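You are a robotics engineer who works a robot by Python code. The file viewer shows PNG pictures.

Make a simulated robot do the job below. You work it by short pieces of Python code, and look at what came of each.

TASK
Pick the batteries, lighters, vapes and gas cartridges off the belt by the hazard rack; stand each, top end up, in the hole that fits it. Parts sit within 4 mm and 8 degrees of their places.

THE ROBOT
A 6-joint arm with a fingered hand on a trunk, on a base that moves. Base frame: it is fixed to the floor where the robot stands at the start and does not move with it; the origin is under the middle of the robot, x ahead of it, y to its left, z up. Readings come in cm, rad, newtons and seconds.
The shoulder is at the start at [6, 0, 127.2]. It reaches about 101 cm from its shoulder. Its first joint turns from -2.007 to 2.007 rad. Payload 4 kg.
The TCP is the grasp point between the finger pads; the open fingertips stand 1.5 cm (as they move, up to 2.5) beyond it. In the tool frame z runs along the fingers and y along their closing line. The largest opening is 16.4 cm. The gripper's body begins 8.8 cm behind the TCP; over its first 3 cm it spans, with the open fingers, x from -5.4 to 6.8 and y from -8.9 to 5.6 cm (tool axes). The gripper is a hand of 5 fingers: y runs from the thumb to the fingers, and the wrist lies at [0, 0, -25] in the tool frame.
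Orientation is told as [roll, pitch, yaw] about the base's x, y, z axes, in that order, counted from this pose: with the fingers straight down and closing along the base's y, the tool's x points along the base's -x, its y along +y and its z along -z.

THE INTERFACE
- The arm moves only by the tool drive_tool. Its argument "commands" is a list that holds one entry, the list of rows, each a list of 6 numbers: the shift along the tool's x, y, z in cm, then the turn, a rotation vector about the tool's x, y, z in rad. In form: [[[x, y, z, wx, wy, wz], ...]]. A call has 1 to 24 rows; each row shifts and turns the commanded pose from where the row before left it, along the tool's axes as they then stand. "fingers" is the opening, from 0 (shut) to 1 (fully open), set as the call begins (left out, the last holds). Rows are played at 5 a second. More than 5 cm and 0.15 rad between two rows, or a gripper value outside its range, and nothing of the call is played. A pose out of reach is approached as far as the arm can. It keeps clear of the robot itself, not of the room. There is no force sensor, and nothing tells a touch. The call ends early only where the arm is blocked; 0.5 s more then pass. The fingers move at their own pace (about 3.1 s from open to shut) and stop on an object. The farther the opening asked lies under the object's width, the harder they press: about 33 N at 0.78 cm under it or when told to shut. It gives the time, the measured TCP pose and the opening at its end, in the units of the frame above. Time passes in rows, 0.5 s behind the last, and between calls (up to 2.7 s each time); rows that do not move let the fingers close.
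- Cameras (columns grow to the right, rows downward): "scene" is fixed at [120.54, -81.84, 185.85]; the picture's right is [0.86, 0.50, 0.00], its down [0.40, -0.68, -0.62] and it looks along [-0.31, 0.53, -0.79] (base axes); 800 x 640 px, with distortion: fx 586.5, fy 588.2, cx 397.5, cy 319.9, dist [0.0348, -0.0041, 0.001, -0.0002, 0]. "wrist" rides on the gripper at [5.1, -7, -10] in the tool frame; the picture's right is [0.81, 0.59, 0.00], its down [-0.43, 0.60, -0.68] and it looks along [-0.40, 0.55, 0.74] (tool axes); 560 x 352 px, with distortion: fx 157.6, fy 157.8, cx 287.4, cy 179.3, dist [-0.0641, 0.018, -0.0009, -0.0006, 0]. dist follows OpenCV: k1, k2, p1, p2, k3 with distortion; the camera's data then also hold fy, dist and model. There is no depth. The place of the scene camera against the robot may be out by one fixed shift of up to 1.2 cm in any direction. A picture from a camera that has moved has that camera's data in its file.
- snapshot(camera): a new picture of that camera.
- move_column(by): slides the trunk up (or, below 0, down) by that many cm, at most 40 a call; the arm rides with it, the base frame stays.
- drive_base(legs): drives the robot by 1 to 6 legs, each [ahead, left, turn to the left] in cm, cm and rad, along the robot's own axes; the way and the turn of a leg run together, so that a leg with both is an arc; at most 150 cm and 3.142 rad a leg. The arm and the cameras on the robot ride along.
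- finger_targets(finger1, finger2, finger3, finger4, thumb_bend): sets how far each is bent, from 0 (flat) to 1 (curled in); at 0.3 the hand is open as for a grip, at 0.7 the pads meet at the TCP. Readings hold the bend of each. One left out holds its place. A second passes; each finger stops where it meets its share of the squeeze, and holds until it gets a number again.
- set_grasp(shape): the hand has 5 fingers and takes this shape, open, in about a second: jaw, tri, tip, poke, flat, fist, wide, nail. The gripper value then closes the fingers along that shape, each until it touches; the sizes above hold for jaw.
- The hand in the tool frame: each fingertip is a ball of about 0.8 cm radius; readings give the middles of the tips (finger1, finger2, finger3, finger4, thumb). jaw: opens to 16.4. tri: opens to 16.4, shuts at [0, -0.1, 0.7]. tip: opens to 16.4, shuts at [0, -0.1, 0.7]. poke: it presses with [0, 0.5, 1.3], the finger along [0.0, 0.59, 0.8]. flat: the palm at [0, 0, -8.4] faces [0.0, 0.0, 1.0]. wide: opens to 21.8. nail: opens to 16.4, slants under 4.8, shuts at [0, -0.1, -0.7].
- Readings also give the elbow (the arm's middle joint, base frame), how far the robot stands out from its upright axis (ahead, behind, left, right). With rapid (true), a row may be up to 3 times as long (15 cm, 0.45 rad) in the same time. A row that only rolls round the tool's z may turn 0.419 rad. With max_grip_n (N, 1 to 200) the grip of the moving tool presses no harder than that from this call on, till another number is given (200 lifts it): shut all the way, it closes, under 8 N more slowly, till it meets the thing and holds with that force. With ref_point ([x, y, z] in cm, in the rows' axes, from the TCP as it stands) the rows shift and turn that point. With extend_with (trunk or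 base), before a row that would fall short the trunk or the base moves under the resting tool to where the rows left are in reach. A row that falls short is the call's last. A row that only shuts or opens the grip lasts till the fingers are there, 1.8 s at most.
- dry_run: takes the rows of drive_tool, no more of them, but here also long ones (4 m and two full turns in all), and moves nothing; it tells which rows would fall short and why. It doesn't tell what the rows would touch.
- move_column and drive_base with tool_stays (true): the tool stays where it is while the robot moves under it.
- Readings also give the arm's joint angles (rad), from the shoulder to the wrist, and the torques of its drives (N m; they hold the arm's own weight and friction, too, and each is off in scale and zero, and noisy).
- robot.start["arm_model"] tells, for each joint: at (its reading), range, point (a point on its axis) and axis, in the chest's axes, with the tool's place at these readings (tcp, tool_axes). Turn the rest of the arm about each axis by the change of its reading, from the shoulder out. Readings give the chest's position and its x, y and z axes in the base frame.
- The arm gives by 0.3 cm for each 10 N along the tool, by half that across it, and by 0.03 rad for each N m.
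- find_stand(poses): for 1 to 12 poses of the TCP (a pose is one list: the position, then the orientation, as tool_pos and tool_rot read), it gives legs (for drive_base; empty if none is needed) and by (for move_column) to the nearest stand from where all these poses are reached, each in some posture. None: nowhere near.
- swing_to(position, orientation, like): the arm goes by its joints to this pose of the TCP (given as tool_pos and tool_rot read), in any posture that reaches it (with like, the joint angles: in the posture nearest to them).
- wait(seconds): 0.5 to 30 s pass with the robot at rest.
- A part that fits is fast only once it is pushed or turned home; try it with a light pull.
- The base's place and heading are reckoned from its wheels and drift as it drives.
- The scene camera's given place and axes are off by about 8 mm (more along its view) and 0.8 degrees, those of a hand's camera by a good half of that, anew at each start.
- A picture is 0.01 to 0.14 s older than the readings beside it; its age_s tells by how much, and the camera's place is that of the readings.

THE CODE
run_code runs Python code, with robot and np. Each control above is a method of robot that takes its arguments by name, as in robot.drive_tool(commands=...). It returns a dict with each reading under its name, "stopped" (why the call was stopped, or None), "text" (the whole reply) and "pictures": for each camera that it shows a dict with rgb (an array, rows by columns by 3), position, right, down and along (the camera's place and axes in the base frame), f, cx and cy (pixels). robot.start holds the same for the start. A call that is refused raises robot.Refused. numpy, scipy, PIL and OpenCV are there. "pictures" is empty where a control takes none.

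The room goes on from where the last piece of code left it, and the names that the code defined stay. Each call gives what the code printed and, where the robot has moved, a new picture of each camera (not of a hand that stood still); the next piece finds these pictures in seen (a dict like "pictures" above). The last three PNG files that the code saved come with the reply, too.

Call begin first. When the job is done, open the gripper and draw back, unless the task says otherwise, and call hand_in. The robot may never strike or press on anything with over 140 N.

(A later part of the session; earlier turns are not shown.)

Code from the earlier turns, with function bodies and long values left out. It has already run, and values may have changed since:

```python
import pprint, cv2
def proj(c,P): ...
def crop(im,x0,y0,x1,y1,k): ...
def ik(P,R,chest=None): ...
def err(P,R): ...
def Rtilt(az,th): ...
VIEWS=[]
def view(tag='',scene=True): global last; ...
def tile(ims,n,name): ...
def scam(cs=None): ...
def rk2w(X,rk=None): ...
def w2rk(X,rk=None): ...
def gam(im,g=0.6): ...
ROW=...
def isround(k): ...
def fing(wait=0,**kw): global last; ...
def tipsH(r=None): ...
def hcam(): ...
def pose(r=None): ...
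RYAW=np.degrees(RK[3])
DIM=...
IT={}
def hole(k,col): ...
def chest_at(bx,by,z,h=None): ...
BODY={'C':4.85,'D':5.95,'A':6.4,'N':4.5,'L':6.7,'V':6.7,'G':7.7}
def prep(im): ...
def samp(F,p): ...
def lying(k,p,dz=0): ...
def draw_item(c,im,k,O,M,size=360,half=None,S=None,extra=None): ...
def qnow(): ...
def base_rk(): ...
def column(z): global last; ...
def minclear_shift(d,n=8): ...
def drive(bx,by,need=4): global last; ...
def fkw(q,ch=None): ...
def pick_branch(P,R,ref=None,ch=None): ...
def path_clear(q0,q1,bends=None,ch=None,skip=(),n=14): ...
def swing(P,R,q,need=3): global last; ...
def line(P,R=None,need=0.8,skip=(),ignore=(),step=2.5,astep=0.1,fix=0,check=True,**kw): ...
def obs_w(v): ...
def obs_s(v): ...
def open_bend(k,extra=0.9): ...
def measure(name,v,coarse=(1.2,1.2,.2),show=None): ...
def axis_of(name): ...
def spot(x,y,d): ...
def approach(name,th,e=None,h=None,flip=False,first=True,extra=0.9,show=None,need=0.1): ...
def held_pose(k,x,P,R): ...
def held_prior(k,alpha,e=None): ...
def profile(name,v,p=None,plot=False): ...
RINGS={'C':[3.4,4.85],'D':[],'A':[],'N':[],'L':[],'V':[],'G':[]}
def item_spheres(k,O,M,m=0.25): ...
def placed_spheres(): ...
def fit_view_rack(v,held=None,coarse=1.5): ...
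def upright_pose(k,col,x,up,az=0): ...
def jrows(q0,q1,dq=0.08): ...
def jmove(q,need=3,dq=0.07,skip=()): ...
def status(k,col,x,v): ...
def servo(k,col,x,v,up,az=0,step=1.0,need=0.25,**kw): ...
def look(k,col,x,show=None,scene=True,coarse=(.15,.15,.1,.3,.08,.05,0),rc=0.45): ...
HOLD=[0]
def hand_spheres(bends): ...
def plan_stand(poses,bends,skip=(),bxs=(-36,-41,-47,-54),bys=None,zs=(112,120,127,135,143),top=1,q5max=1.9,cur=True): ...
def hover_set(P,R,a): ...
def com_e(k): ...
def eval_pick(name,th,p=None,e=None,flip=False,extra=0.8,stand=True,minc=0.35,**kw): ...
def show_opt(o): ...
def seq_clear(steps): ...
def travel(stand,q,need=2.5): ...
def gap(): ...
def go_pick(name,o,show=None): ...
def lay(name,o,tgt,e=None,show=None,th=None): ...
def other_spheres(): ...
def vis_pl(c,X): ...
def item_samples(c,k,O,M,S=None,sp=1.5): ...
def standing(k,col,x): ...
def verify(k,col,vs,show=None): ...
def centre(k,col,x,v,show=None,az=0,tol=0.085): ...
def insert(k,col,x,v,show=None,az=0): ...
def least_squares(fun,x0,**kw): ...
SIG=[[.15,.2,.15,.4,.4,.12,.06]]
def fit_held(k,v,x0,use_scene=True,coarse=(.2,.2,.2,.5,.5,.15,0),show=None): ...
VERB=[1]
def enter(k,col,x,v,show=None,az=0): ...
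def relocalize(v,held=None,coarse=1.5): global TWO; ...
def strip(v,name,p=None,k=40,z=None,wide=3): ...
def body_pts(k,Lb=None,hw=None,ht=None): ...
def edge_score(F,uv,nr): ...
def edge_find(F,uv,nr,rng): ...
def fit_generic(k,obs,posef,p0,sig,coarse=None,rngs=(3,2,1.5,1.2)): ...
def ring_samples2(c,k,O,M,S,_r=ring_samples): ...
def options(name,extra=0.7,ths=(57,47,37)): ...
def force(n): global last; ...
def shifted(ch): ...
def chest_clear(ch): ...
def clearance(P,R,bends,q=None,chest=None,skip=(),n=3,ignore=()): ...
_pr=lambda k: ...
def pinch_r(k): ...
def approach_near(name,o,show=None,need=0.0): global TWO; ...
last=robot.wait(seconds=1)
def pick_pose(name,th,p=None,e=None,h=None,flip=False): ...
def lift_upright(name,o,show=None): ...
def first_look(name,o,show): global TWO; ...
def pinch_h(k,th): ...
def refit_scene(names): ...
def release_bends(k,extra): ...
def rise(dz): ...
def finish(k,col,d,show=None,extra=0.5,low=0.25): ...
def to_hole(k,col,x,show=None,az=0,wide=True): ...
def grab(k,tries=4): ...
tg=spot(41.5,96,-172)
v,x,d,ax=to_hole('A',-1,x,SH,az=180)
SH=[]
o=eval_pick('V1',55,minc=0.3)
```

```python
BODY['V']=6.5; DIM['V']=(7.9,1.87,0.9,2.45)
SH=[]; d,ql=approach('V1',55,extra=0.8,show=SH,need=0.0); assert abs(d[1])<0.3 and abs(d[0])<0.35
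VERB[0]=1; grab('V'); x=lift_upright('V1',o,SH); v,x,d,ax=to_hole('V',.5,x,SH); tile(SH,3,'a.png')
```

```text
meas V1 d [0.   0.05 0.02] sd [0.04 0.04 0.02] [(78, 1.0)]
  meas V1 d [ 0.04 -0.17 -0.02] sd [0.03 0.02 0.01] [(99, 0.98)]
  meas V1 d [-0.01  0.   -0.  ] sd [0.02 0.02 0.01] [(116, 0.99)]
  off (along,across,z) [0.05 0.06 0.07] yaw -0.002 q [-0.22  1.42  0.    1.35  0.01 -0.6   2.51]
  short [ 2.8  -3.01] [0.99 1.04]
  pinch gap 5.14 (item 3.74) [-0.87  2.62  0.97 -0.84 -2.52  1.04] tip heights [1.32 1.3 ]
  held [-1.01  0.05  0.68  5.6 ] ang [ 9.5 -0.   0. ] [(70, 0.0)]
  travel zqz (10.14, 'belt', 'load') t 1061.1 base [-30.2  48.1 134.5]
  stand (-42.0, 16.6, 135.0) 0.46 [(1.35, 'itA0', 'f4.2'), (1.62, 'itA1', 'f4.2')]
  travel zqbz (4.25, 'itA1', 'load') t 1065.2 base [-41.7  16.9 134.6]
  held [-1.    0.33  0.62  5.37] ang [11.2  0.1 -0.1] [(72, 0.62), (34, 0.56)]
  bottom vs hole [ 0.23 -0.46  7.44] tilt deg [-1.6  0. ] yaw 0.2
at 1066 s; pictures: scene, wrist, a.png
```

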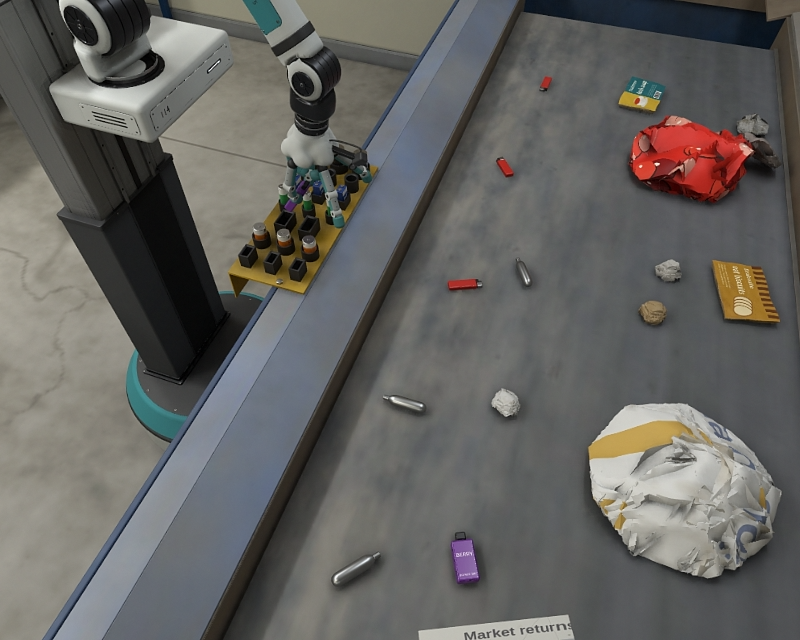

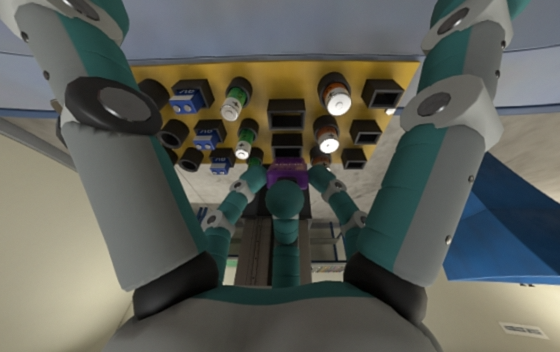

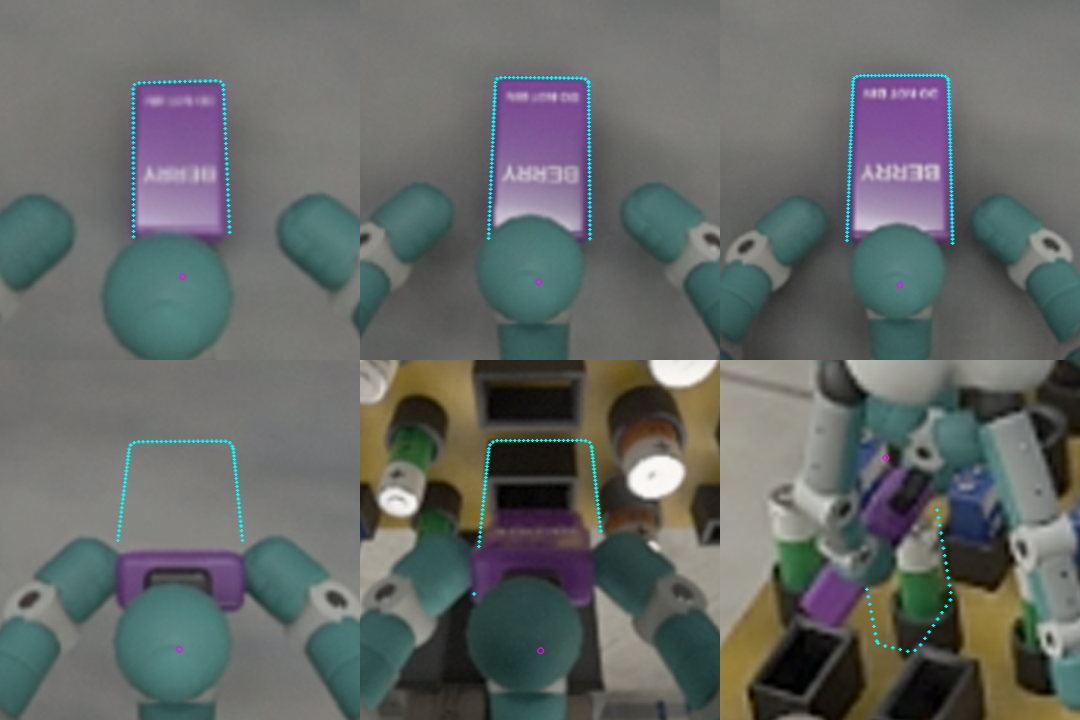

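```python
def wide_fit(k,v,x,show=None,alphas=(-45,-30,-15,0,15,30)):
    obs=[obs_w(v),obs_s(v)]; best=None; Fs=[prep(o_[1]) for o_ in obs]
    for al in alphas:
        x0=np.array(x); x0[4]=np.radians(al); sig=list(SIG[0])
        if isround(k): sig[6]=0.001
        xx,sd,ql=fit_generic(k,obs,lambda x:held_pose(k,x,v['P'],v['R']),x0,sig,np.array([.25,.15,.1,.35,.15,.05,0])); O,M=held_pose(k,xx,v['P'],v['R']); sc=0
        for F,o_ in zip(Fs,obs):
            B,nr=item_samples(o_[0],k,O,M,o_[2]); sc+=edge_score(F,proj(o_[0],O+B@M.T),nr).mean() if len(B)>5 else 0
        print('   ',al,'->',round(np.degrees(xx[4]),1),xx[:4].round(2),ql,round(float(sc),1))
        if best is None or sc>best[0]: best=(sc,xx)
    xx=best[1]
    if show is not None:
        for o_ in obs: show.append(draw_item(*o_[:2],k,*held_pose(k,xx,v['P'],v['R']),S=o_[2]))
    return xx
SH=[]; x=wide_fit('V',v,np.array([-1.0,.05,.8,5.6,0,0,0]),SH,(-45,-35,-25,-15)); status('V',.5,x,v); tile(SH,2,'a.png'); print(tipsH()[[1,3]].ravel())
```

```text
-45 -> -40.8 [-1.12  0.03  0.74  5.64] [(22, 0.86)] 39.2
    -35 -> -23.6 [-1.06  0.13  0.83  5.78] [(36, 0.94), (24, 0.96)] 84.1
    -25 -> -23.2 [-1.11  0.12  0.83  5.81] [(37, 1.0), (24, 1.0)] 84.5
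    -15 -> -23.3 [-1.1   0.09  0.83  5.82] [(37, 0.95), (24, 1.0)] 84.8
  bottom vs hole [-3.22 -0.3   7.72] tilt deg [31.1  0.9] yaw -0.2
[-0.833  2.546  0.87  -0.895 -2.44   1.   ]
at 1066 s; pictures: a.png
```

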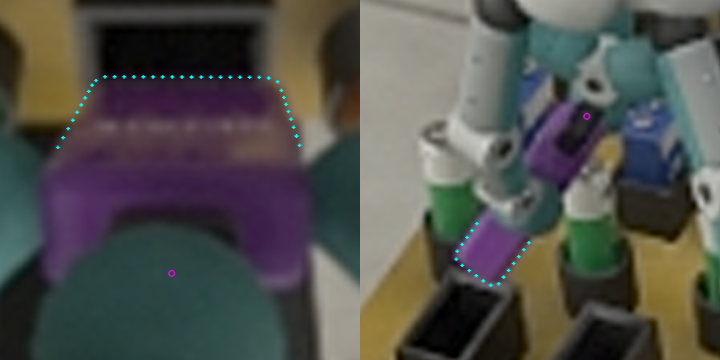

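```python
rise(3); SH=[]; v,x,d,ax=to_hole('V',-.5,x,SH); v,x,d=centre('V',-.5,x,v,SH); tile(SH,4,'a.png')
```

```text
stand (-54.0, 16.6, 120.0) 0.19 [(0.88, 'itA-1', 'f4.2'), (1.69, 'itC-1', 'f2.2')]
  travel zbqz (4.01, 'itA-1', 'load') t 1073.3 base [-53.9  16.7 120.2]
  held [-1.12  0.11  0.8   5.74] ang [-23.5   0.7   0.5] [(37, 0.95), (34, 1.0)]
  bottom vs hole [0.08 0.08 7.22] tilt deg [-0.4 -0.4] yaw -0.3
  held [-1.09  0.14  0.82  5.76] ang [-23.9   0.7   0.3] [(36, 0.94), (32, 0.97)]
  bottom vs hole [-0.14 -0.06  3.73] tilt deg [0.5 0.3] yaw -0.1
  held [-1.09  0.13  0.82  5.75] ang [-23.9   0.9   0.2] [(36, 0.89), (31, 1.0)]
  bottom vs hole [ 0.02 -0.02  3.57] tilt deg [ 0.4 -0.1] yaw 0.4
at 1076 s; pictures: scene, wrist, a.png
```

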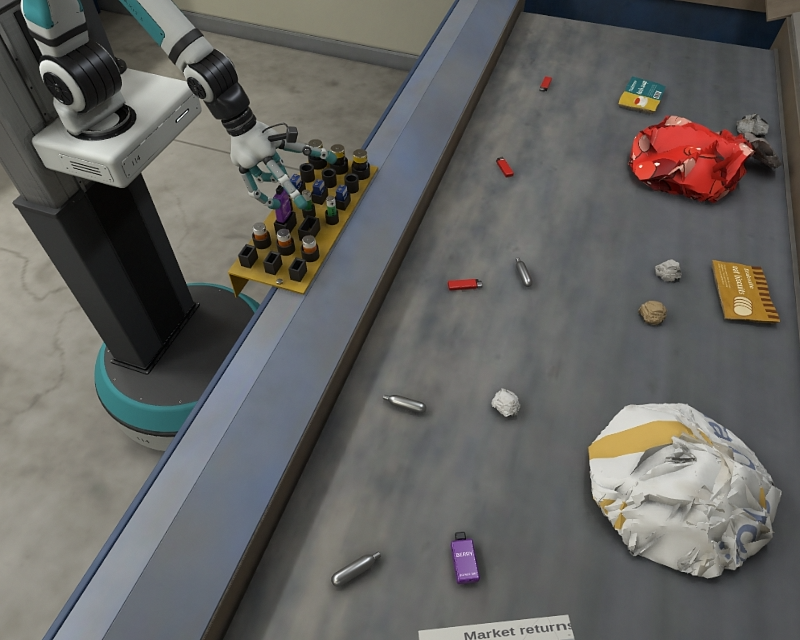

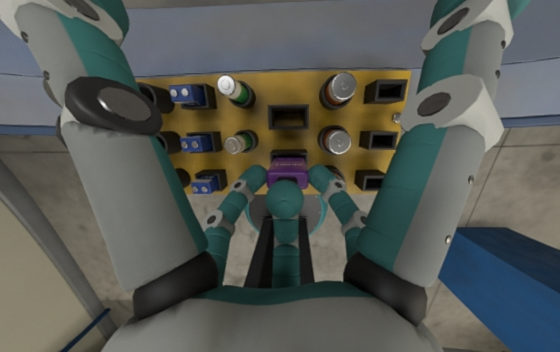

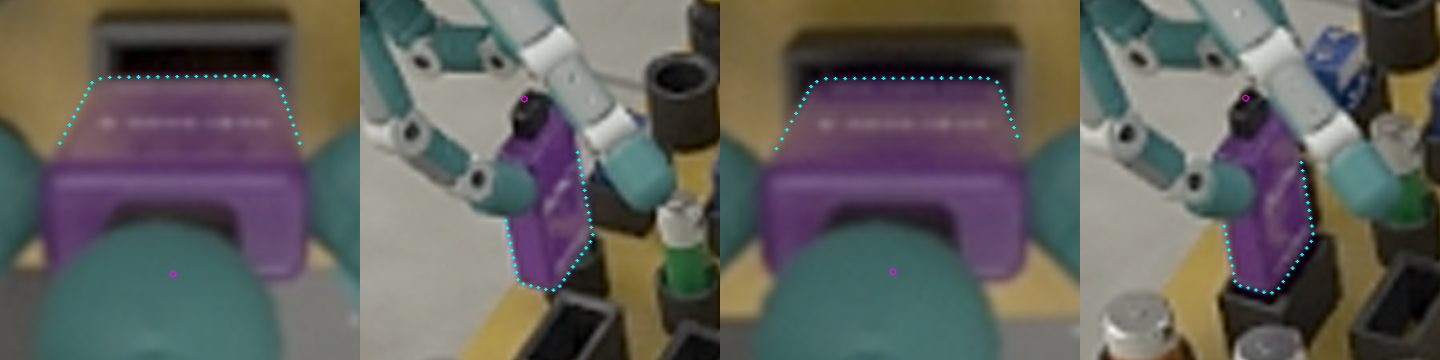

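```python
def enter2(k,col,x,v,az=0):
    s0=crop(gam(v['w']['rgb']),240,120,335,215,4); u=proj(scam(),hole(k,col)+[0,0,5])[0].astype(int); box=(u[0]-24,u[1]-26,u[0]+23,u[1]+21)
    sc=lambda v_:cv2.resize(crop(gam(v_['s']['rgb']),*box,8),(380,380)); s1=sc(v)
    try: r=enter(k,col,x,v,None,az)
    finally:
        v2=VIEWS[-1]; tile([s0,crop(gam(v2['w']['rgb']),240,120,335,215,4),s1,sc(v2)],4,'b.png')
    return r
v,x,d=enter2('V',-.5,x,v)
```

```text
held [-1.09  0.12  0.82  5.75] ang [-23.8   1.1  -0. ] [(13, 1.0), (14, 1.0)]
  bottom vs hole [0.05 0.07 2.46] tilt deg [-0.4  0.3] yaw 0.1
  tips moved 0.00
at 1078 s; pictures: scene, wrist, b.png
```

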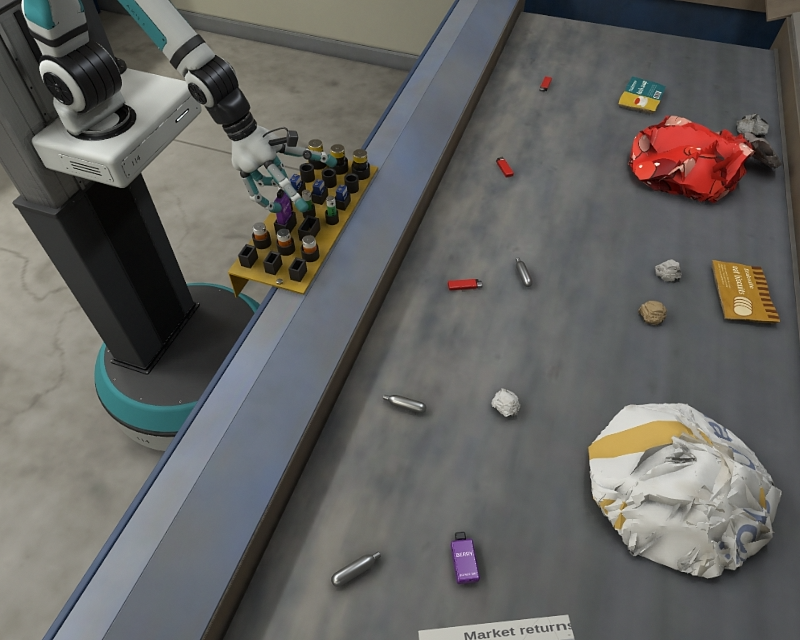

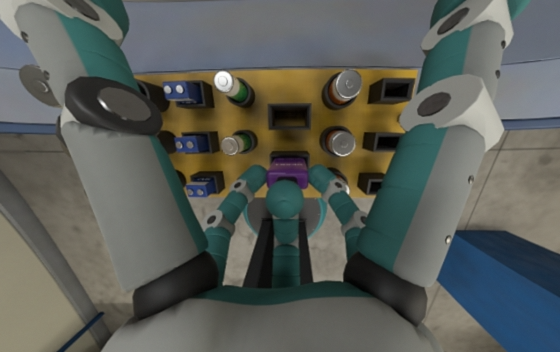

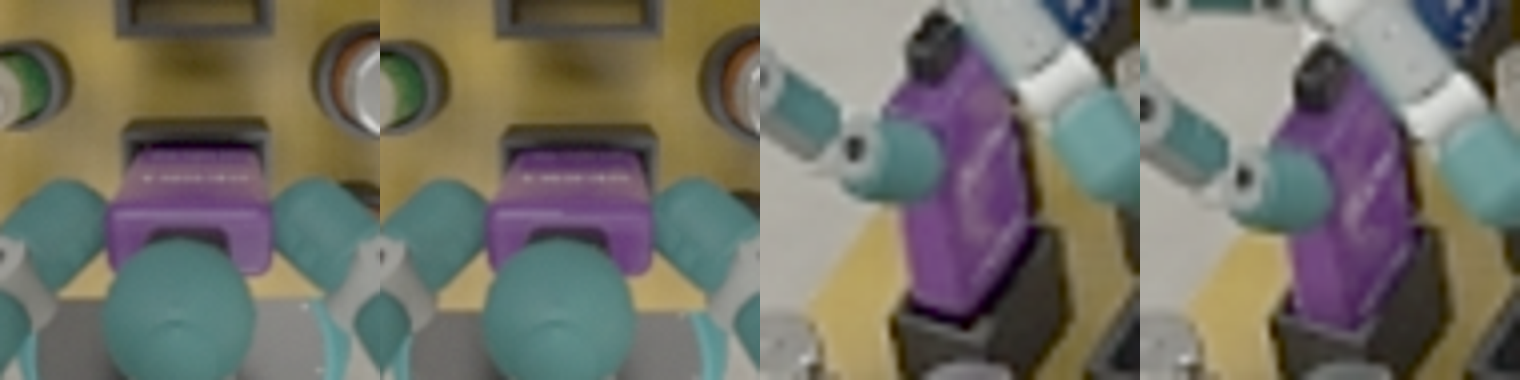

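```python
RINGS['V']=[6.42]; VERB[0]=0; SH=[]; finish('V',-.5,d,SH)
def lift_upright(name,o,show=None):
    k=name[0]; L=DIM[k][0]; e=o['e'] or DIM[k][3]; g0=gap(); IT.pop(name); P,R=pose()
    line(P+[0,0,L-e],check=False,step=0.8); line(P+[0,0,14],check=False,step=2)
    if abs(gap()-g0)>0.6: raise RuntimeError('grip changed')
    HOLD[0]=L*0.75
    try:
        w=w2rk(pose()[0]-25*pose()[1][:,2]); here=base_rk(); z=max(here[2],135); ch=chest_at(here[0],here[1],z); best=None
        for xr in (33,29,25,21):
            for f in (0,.3,.6):
                for m,q in ik(np.r_[rk2w([xr,w[1]*(1-f)+here[1]*f,0])[:2],110],Rtilt(RYAW,0),ch):
                    if abs(q[4])<1 and m>0.15 and best is None: best=q
        travel((here[0],here[1],z),best,need=2)
    finally: HOLD[0]=0
    if abs(gap()-g0)>0.6: raise RuntimeError('grip changed')
    v=view(name); x0=held_prior(k,0,e-0.2); x0[0]-=0.15; obs=[obs_w(v)]; F=prep(obs[0][1]); best=None; sig=list(SIG[0]); sig[6]=0.001 if isround(k) else sig[6]
    for al in np.arange(-25,96-o['th'],13):
        x0[4]=np.radians(al); xx,sd,ql=fit_generic(k,obs,lambda x:held_pose(k,x,v['P'],v['R']),x0,sig,np.array([.2,.15,.1,.3,.13,.05,0])); B,nr=item_samples(obs[0][0],k,*held_pose(k,xx,v['P'],v['R']),obs[0][2]); O,M=held_pose(k,xx,v['P'],v['R'])
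        sc=edge_score(F,proj(obs[0][0],O+B@M.T),nr).mean()*len(B)**0.3 if len(B)>10 else 0
        if best is None or sc>best[0]: best=(sc,xx,ql)
    x=best[1]; print('  held',x[:4].round(2),np.degrees(x[4:]).round(1),best[2])
    if show is not None: show.append(draw_item(*obs[0][:2],k,*held_pose(k,x,v['P'],v['R']),S=obs[0][2]))
    return x
force(20); o=eval_pick('V2',45,minc=0.3); show_opt(o); go_pick('V2',o,SH); grab('V'); x=lift_upright('V2',o,SH); tile(SH,3,'a.png')
```

```text
release at up 0.46 [(0.9, 'itA-1', 'f4.2')]
  STANDS V -0.5 offset [0.01 0.01 0.02] tilt [-0.1  0.4] [(6, 1.0), (26, 0.96)]
  th 45 flip False at [ 52. -38. 116.] adj 0.67 (8.04, 'G3', 'f2.1') ((-30.0, 3.9, 112.0), 'm', 0.45, 'q', [0.3, 1.3, 0.0, 0.8, -0.9, 0.7, -2.4])
  travel zbqz (3.75, 'plate', 'upper') t 1103.4 base [-29.7   3.5 112.2]
  meas V2 d [-0.2   0.34  0.02] sd [0.03 0.03 0.01] [(97, 0.95)]
  meas V2 d [-0.1   0.05 -0.02] sd [0.02 0.03 0.01] [(120, 0.72)]
  meas V2 d [ 0.01 -0.12  0.01] sd [0.02 0.02 0.01] [(127, 0.91)]
  off (along,across,z) [0.07 0.01 0.19] yaw 0.014 q [ 0.34  1.26  0.    0.82 -0.94  0.68 -2.34]
  pinch gap 5.09 (item 3.74) [-0.79  2.57  1.13 -0.7  -2.52  1.07] tip heights [1.19 1.26]
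  travel zqz (3.49, 'plate', 'upper') t 1132.6 base [-29.8   3.5 134.9]
  held [-1.13 -0.06  0.98  5.91] [30.7  1.7 -0.8] [(104, 0.94)]
at 1133 s; pictures: scene, wrist, a.png
```

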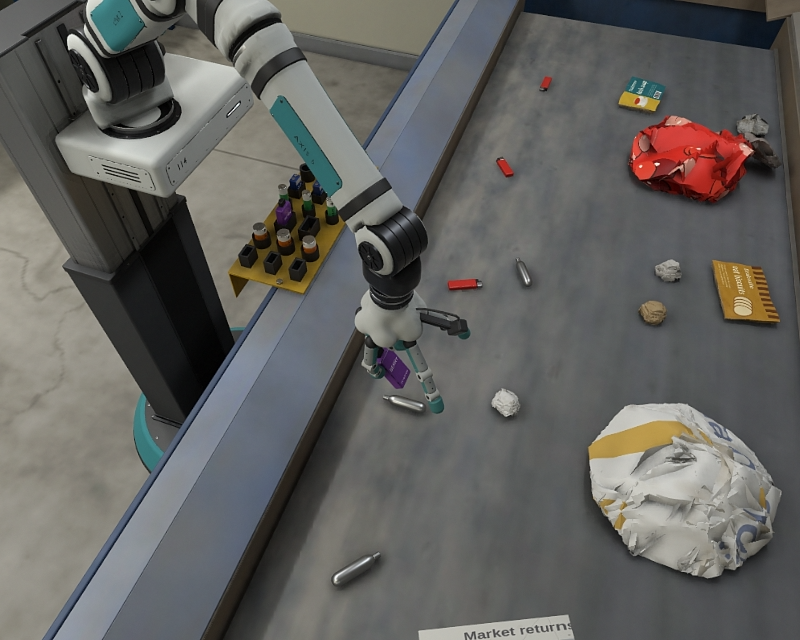

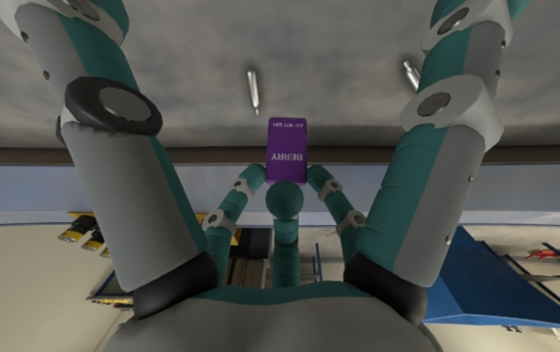

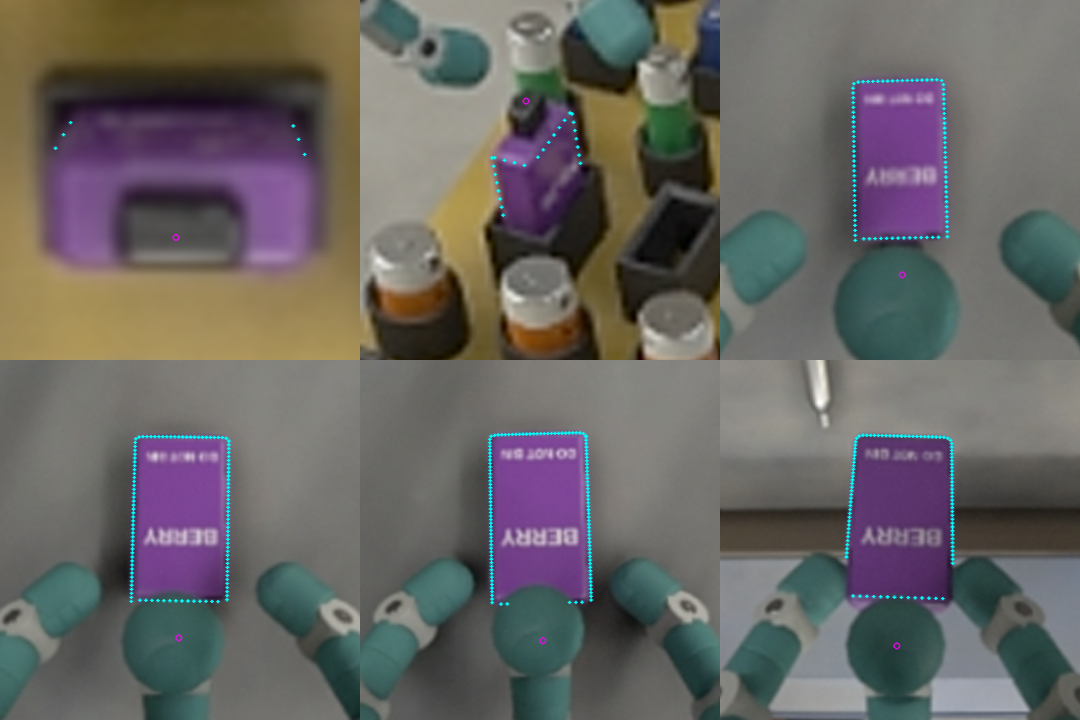

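```python
VERB[0]=1; SH=[]; v,x,d,ax=to_hole('V',.5,x,SH); VERB[0]=0; v,x,d=centre('V',.5,x,v,SH); tile(SH,4,'a.png'); v,x,d=enter2('V',.5,x,v)
```

```text
stand (-33.0, 6.6, 143.0) 0.41 [(1.42, 'itA1', 'f4.2'), (1.75, 'itC1', 'f2.2')]
  travel zbqz (4.57, 'itV-0.5', 'load') t 1138.9 base [-33.2   6.8 142.8]
  held [-1.27 -0.02  1.04  5.88] ang [36.8  1.4 -1.5] [(106, 0.76), (36, 1.0)]
  bottom vs hole [0.69 0.09 8.63] tilt deg [-6.  -0.5] yaw 1.1
  bottom vs hole [0.17 0.14 3.95] tilt deg [-1.7  0.1] yaw 1.5
  bottom vs hole [ 0.01 -0.04  3.54] tilt deg [-0.5 -0.5] yaw -0.4
  bottom vs hole [0.   0.07 2.48] tilt deg [-0.8  0.3] yaw 0.6
  tips moved 0.13
at 1143 s; pictures: scene, wrist, a.png, b.png
```

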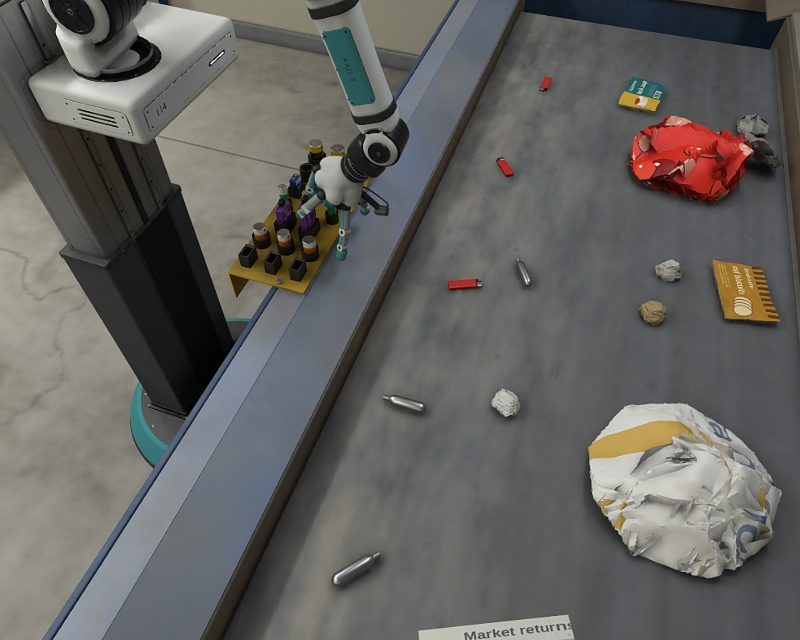

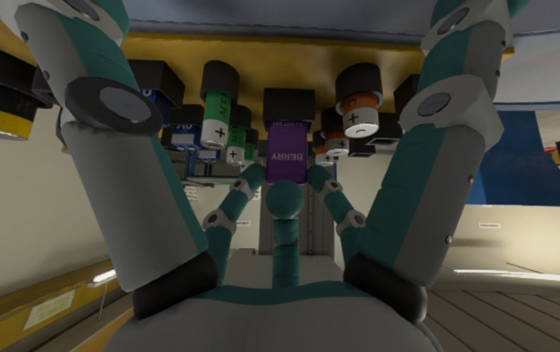

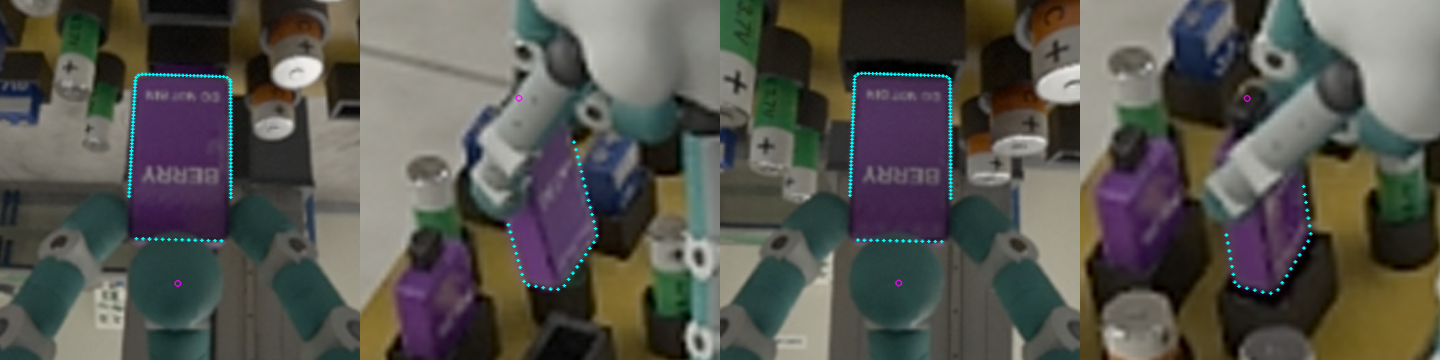

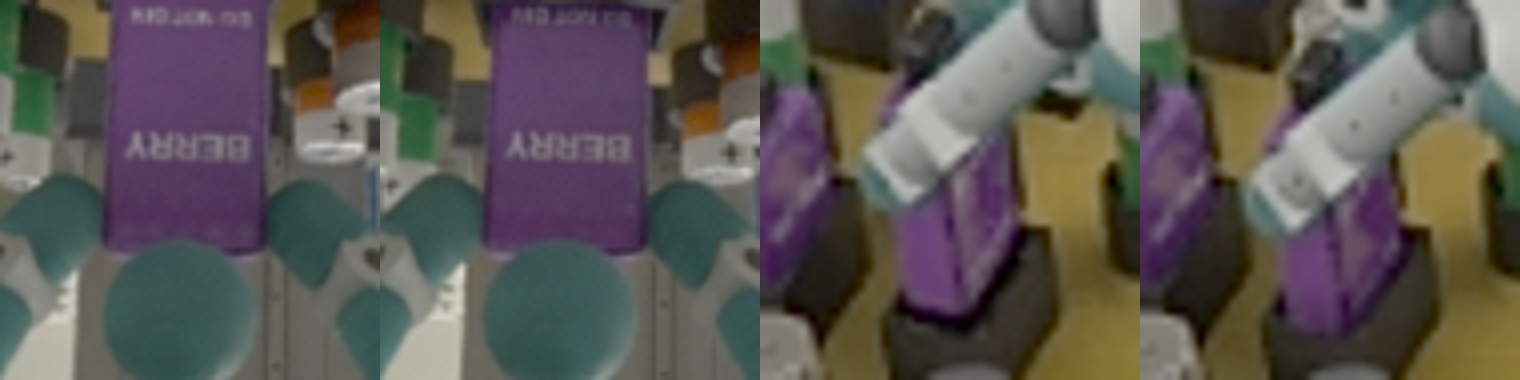

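```python
SH=[]; finish('V',.5,d,SH); force(17); DIM['G']=(8.8,1.1,1.1,3.3)
o=eval_pick('G1',55,minc=0.3); show_opt(o); go_pick('G1',o,SH); tile(SH,3,'a.png')
```

```text
release at up 0.28 [(1.17, 'itA1', 'f4.2')]
  STANDS V 0.5 offset [ 0.02 -0.01  0.13] tilt [1.3 0.7] [(54, 0.74), (26, 0.92)]
  th 55 flip False at [ 49.  29. 119.] adj 0.49 (5.72, 'L3', 'f2.2') ((-36.0, 36.1, 120.0), 'm', 0.4, 'q', [-0.2, 1.4, 0.0, 0.8, -1.2, 1.0, -1.7])
  travel zbqz (5.93, 'itD1', 'tip1') t 1169.8 base [-35.7  36.4 120.1]
  meas G1 d [ 0.33  0.02 -0.09] sd [0.06 0.07 0.02] [(71, 0.56)]
Traceback (most recent call last):
  File "code103", line 3, in <module>
    o=eval_pick('G1',55,minc=0.3); show_opt(o); go_pick('G1',o,SH); tile(SH,3,'a.png')
                                                ~~~~~~~^^^^^^^^^^^
  File "code45", line 38, in go_pick
    d,ql=approach(name,o['th'],e=o['e'],flip=o['flip'],extra=o['extra'],show=show,need=0.0)
         ~~~~~~~~^^^^^^^^^^^^^^^^^^^^^^^^^^^^^^^^^^^^^^^^^^^^^^^^^^^^^^^^^^^^^^^^^^^^^^^^^^
  File "code32", line 9, in approach
    if ql[1]<0.6: raise RuntimeError('poor fit')
                  ^^^^^^^^^^^^^^^^^^^^^^^^^^^^^^
RuntimeError: poor fit
at 1172 s; pictures: scene, wrist
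```

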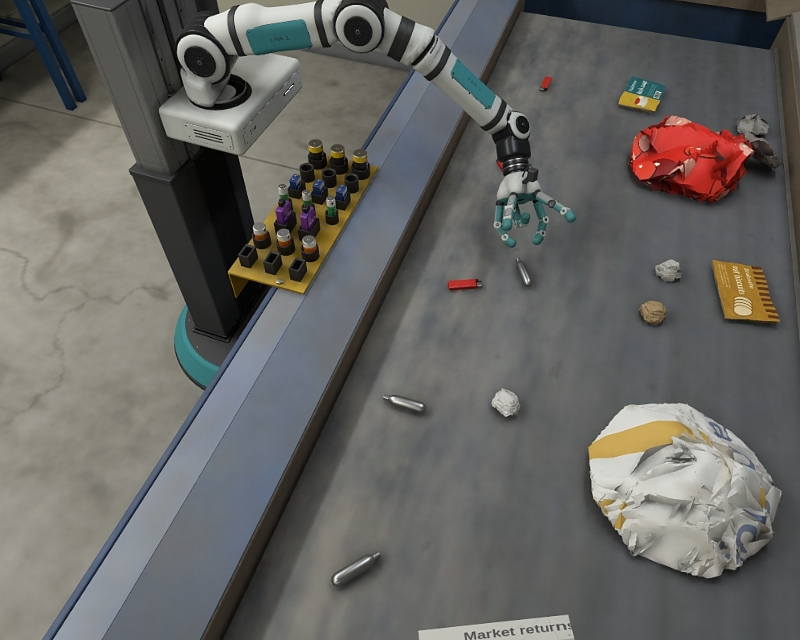

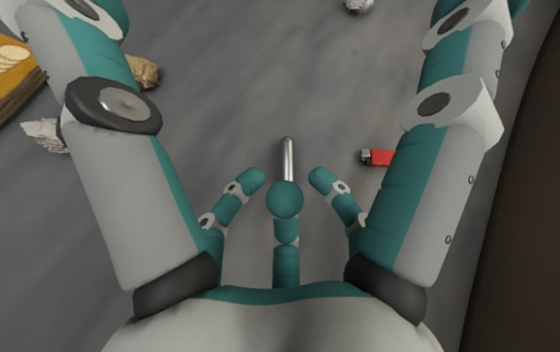

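```python
def look_G(name,o,show,p0=None):
    sg=-1 if o['flip'] else 1; kw=dict(e=o['e'],flip=o['flip']); b_=open_bend('G',o['extra']); fing(0,finger2=b_,finger4=b_)
    if p0 is not None: IT[name]=np.array(p0)
    P,R=pick_pose(name,o['th'],**kw); vs=[]; back=o.get('back',5.5)
    for off in (sg*axis_of(name)*(back+0.7)+[0,0,7],sg*axis_of(name)*back+[0,0,o.get('low',4.5)]): line(P+off,R); vs.append(view(name))
    obs=[obs_w(v) for v in vs]; p,sd,ql=fit_generic('G',obs,lambda x:lying('G',x),IT[name],[1,1,.2],np.array([1,1,.15])); print('  G fit',(p-IT[name]).round(2),ql); IT[name]=p
    for o_ in obs: show.append(draw_item(*o_[:2],'G',*lying('G',p),S=o_[2]))
def down_G(name,o,show):
    kw=dict(e=o['e'],flip=o['flip']); P,R=pick_pose(name,o['th'],**kw); line(P+[0,0,3],R,need=0.3,skip=[name],fix=1); line(P,R,fix=2,need=0,skip=[name],step=1.2)
    o_=obs_w(view(name)); show.append(draw_item(*o_[:2],'G',*lying('G',IT[name]),S=o_[2])); print('  ',err(P,R))
SH=[]; look_G('G1',o,SH,IT['G1']-[.33,.02,-.09]); tile(SH,2,'a.png')
```

```text
G fit [ 0.09 -0.12  0.01] [(90, 0.83), (99, 0.74)]
at 1174 s; pictures: scene, wrist, a.png
```

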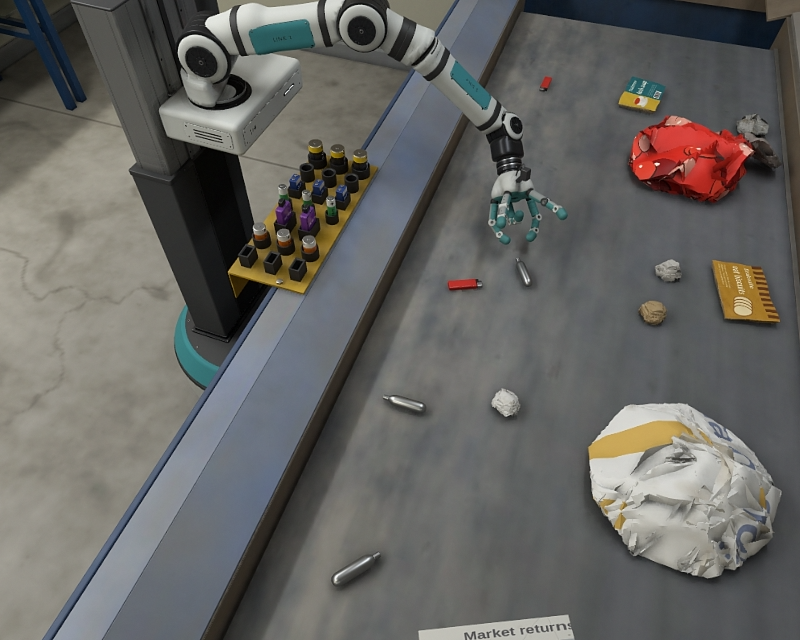

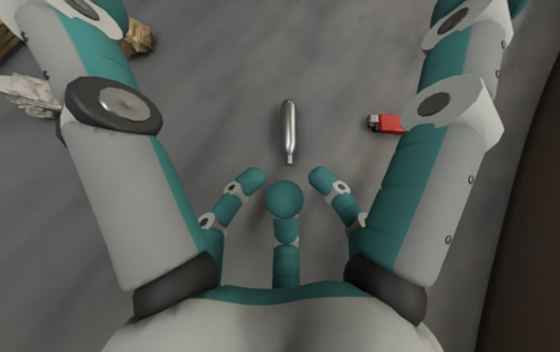

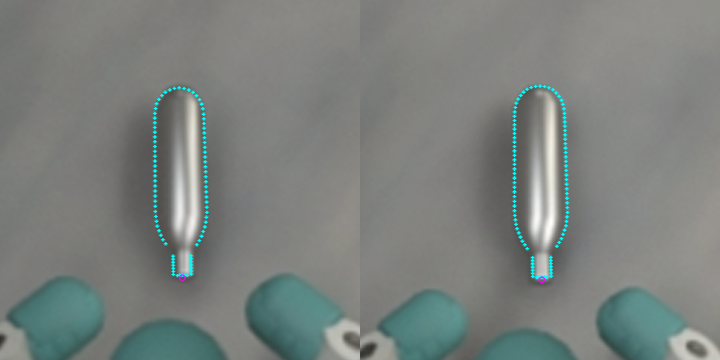

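```python
SH=[]; down_G('G1',o,SH); grab('G'); x=lift_upright('G1',o,SH); tile(SH,2,'a.png'); print(gap())
```

```text
(array([ 0.05, -0.13,  0.06]), array([0.005, 0.004, 0.006]))
  pinch gap 3.24 (item 2.20) [-0.46  1.61  0.95 -0.47 -1.64  0.87] tip heights [1.29 1.33]
  travel zqz (9.3, 'belt', 'load') t 1201.2 base [-35.7  36.2 134.8]
  held [-0.63  0.01  0.6   5.59] [28.9  0.2 -0. ] [(70, 0.8)]
3.3672474596015043
at 1201 s; pictures: scene, wrist, a.png
```

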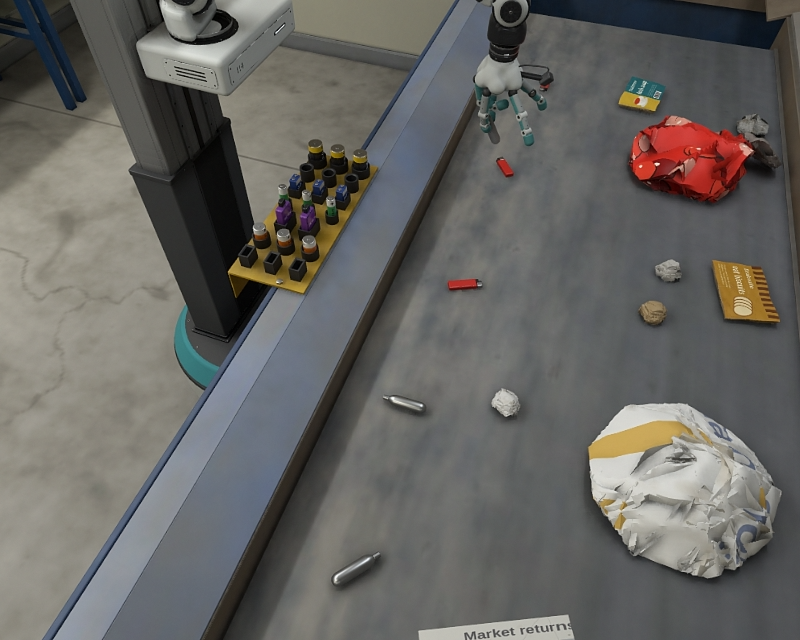

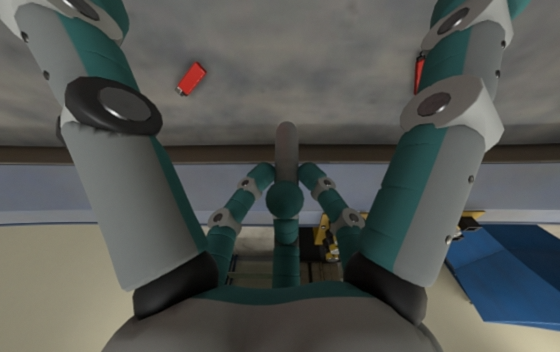

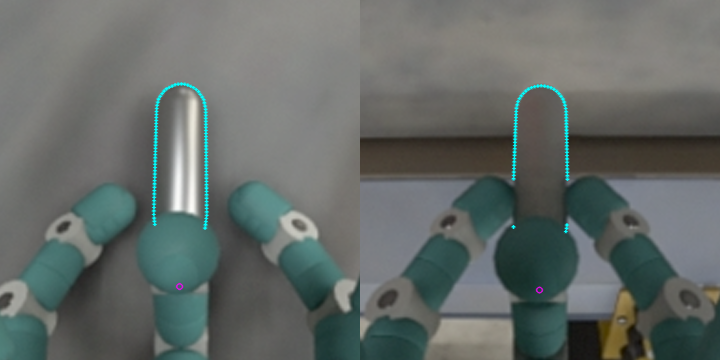

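```python
VERB[0]=1; SH=[]; x0=x.copy(); v,x,d,ax=to_hole('G',0,x,SH); SH=[draw_item(*o_[:2],'G',*held_pose('G',x,v['P'],v['R']),500,S=o_[2]) for o_ in (obs_w(v),obs_s(v))]; u=proj(scam(),held_pose('G',x,v['P'],v['R'])[0]+[0,0,4])[0].astype(int); SH.append(crop(gam(v['s']['rgb'],.75),u[0]-25,u[1]-25,u[0]+25,u[1]+25,10)); tile(SH,3,'a.png')
```

```text
stand (-36.0, 34.1, 143.0) 0.44 [(0.47, 'itD0', 'f4.2'), (1.22, 'slD1', 'f5.2')]
  travel zbqz (4.25, 'itD1', 'load') t 1206.8 base [-36.1  33.9 143.2]
  held [-0.55 -0.01  0.62  5.74] ang [27.9  0.5 -0. ] [(71, 0.94), (26, 0.88)]
  bottom vs hole [-0.01 -0.13  6.35] tilt deg [1.2 0.3]
at 1208 s; pictures: scene, wrist, a.png
```

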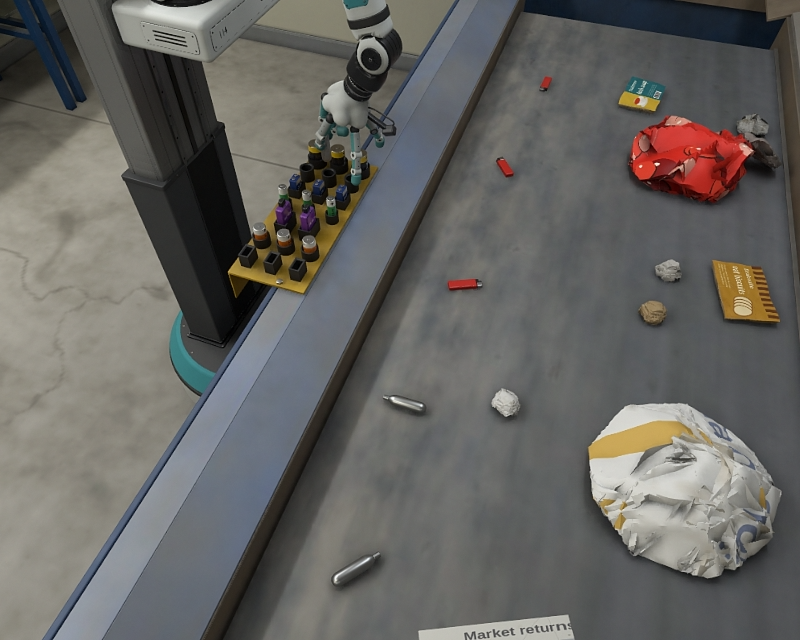

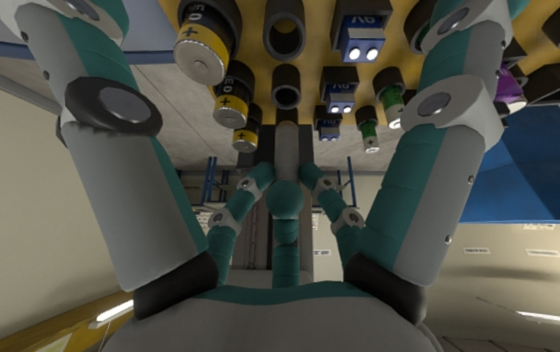

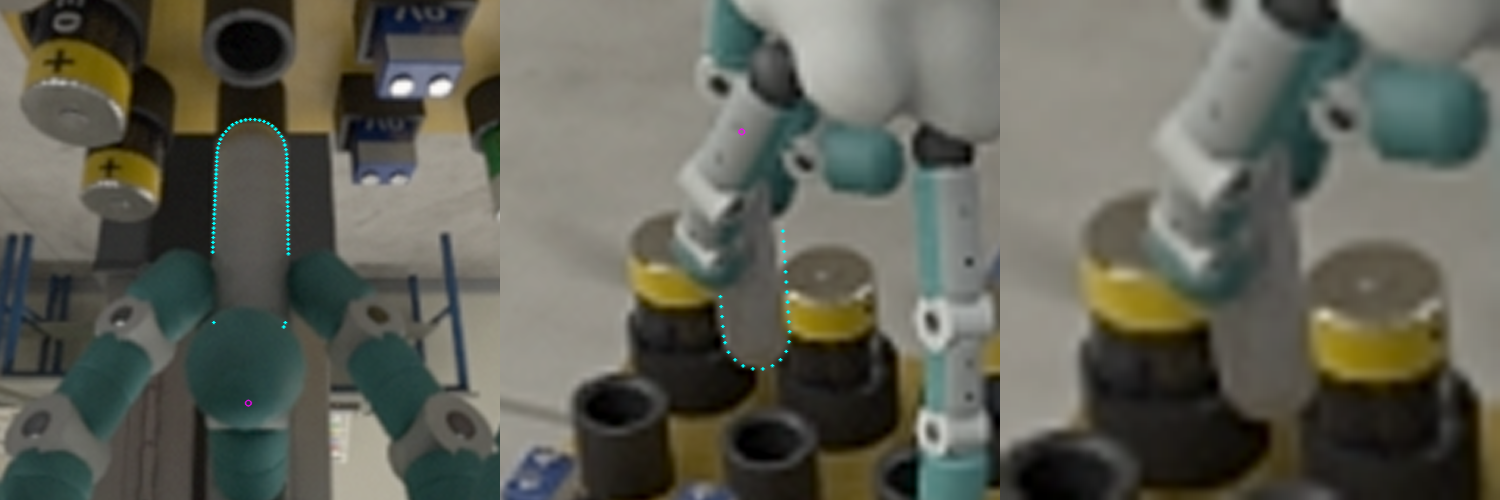

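```python
def look_rack(k,col,x):
    v=view(k); relocalize(v,(k,)+held_pose(k,x,v['P'],v['R']),0.45); d,ax=status(k,col,x,v); return v,d
def enter_G(col,x,v,az=0):
    k='G'; h=ROW[k][1]; servo(k,col,x,v,h+0.6,az); v,d=look_rack(k,col,x)
    if np.hypot(*d[:2])>0.09: servo(k,col,x,v,h+0.1,az); v,d=look_rack(k,col,x)
    ims=[draw_item(*o_[:2],k,*held_pose(k,x,v['P'],v['R']),380,S=o_[2]) for o_ in (obs_w(v),obs_s(v))]; t0_=np.array(last['fingertips'])
    servo(k,col,x,v,h-1.6,az,step=0.4); v,d=look_rack(k,col,x); print('  tips moved %.2f'%np.abs(np.array(last['fingertips'])-t0_).max())
    ims+=[draw_item(*o_[:2],k,*held_pose(k,x,v['P'],v['R']),380,S=o_[2]) for o_ in (obs_w(v),obs_s(v))]; tile(ims,4,'b.png'); return v,d
VERB[0]=0; v,d=enter_G(0,x,v)
```

```text
bottom vs hole [ 0.12 -0.07  3.92] tilt deg [-0.1 -0.1] 
  bottom vs hole [-0.04  0.    3.44] tilt deg [-0.1 -0.1] 
  bottom vs hole [-0.01  0.01  1.53] tilt deg [-0.   0.3] 
  tips moved 0.00
at 1211 s; pictures: scene, wrist, b.png
```

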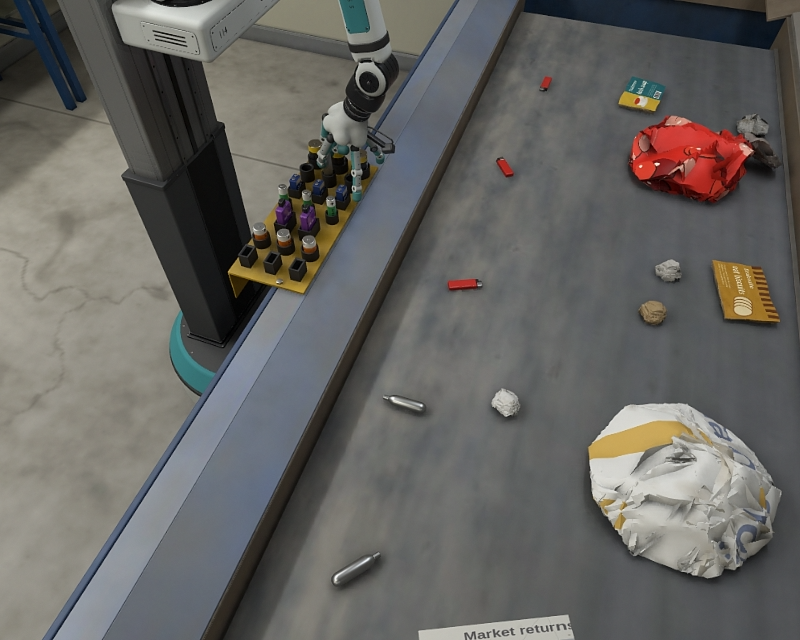

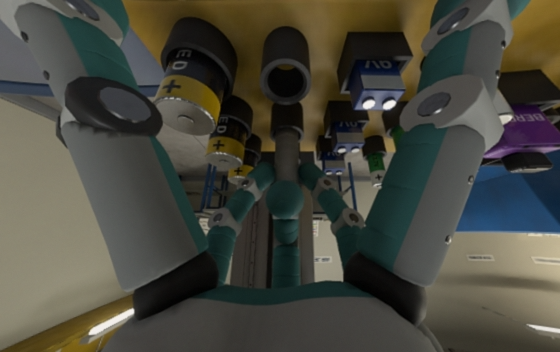

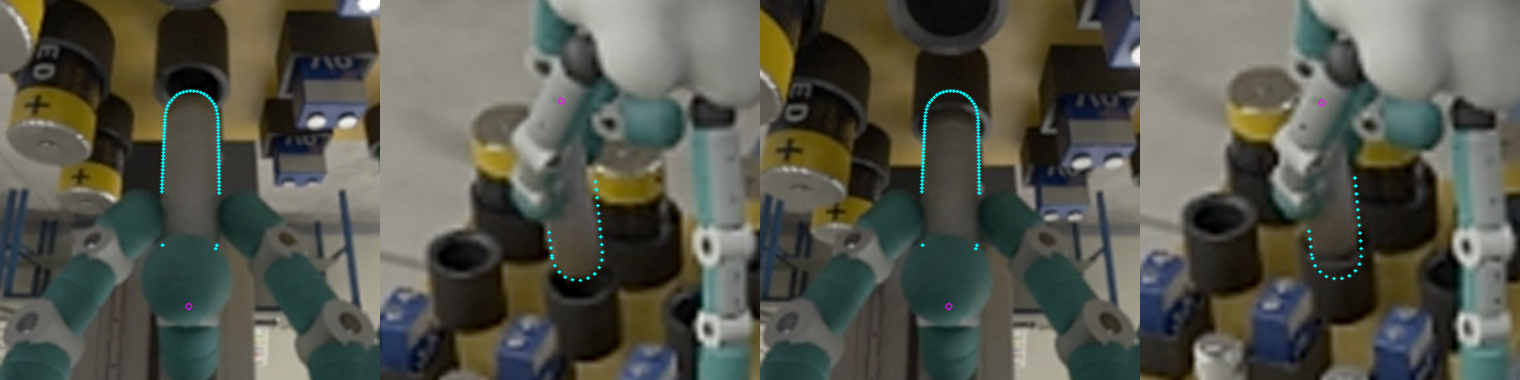

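```python
SH=[]; finish('G',0,d,SH); tile(SH,2,'a.png')
```

```text
release at up 0.53 [(0.63, 'itD0', 'f4.2')]
  STANDS G 0 offset [ 0.03 -0.02  0.3 ] tilt [0.4 0.6] [(65, 0.77), (35, 0.94)]
at 1217 s; pictures: scene, wrist, a.png
```

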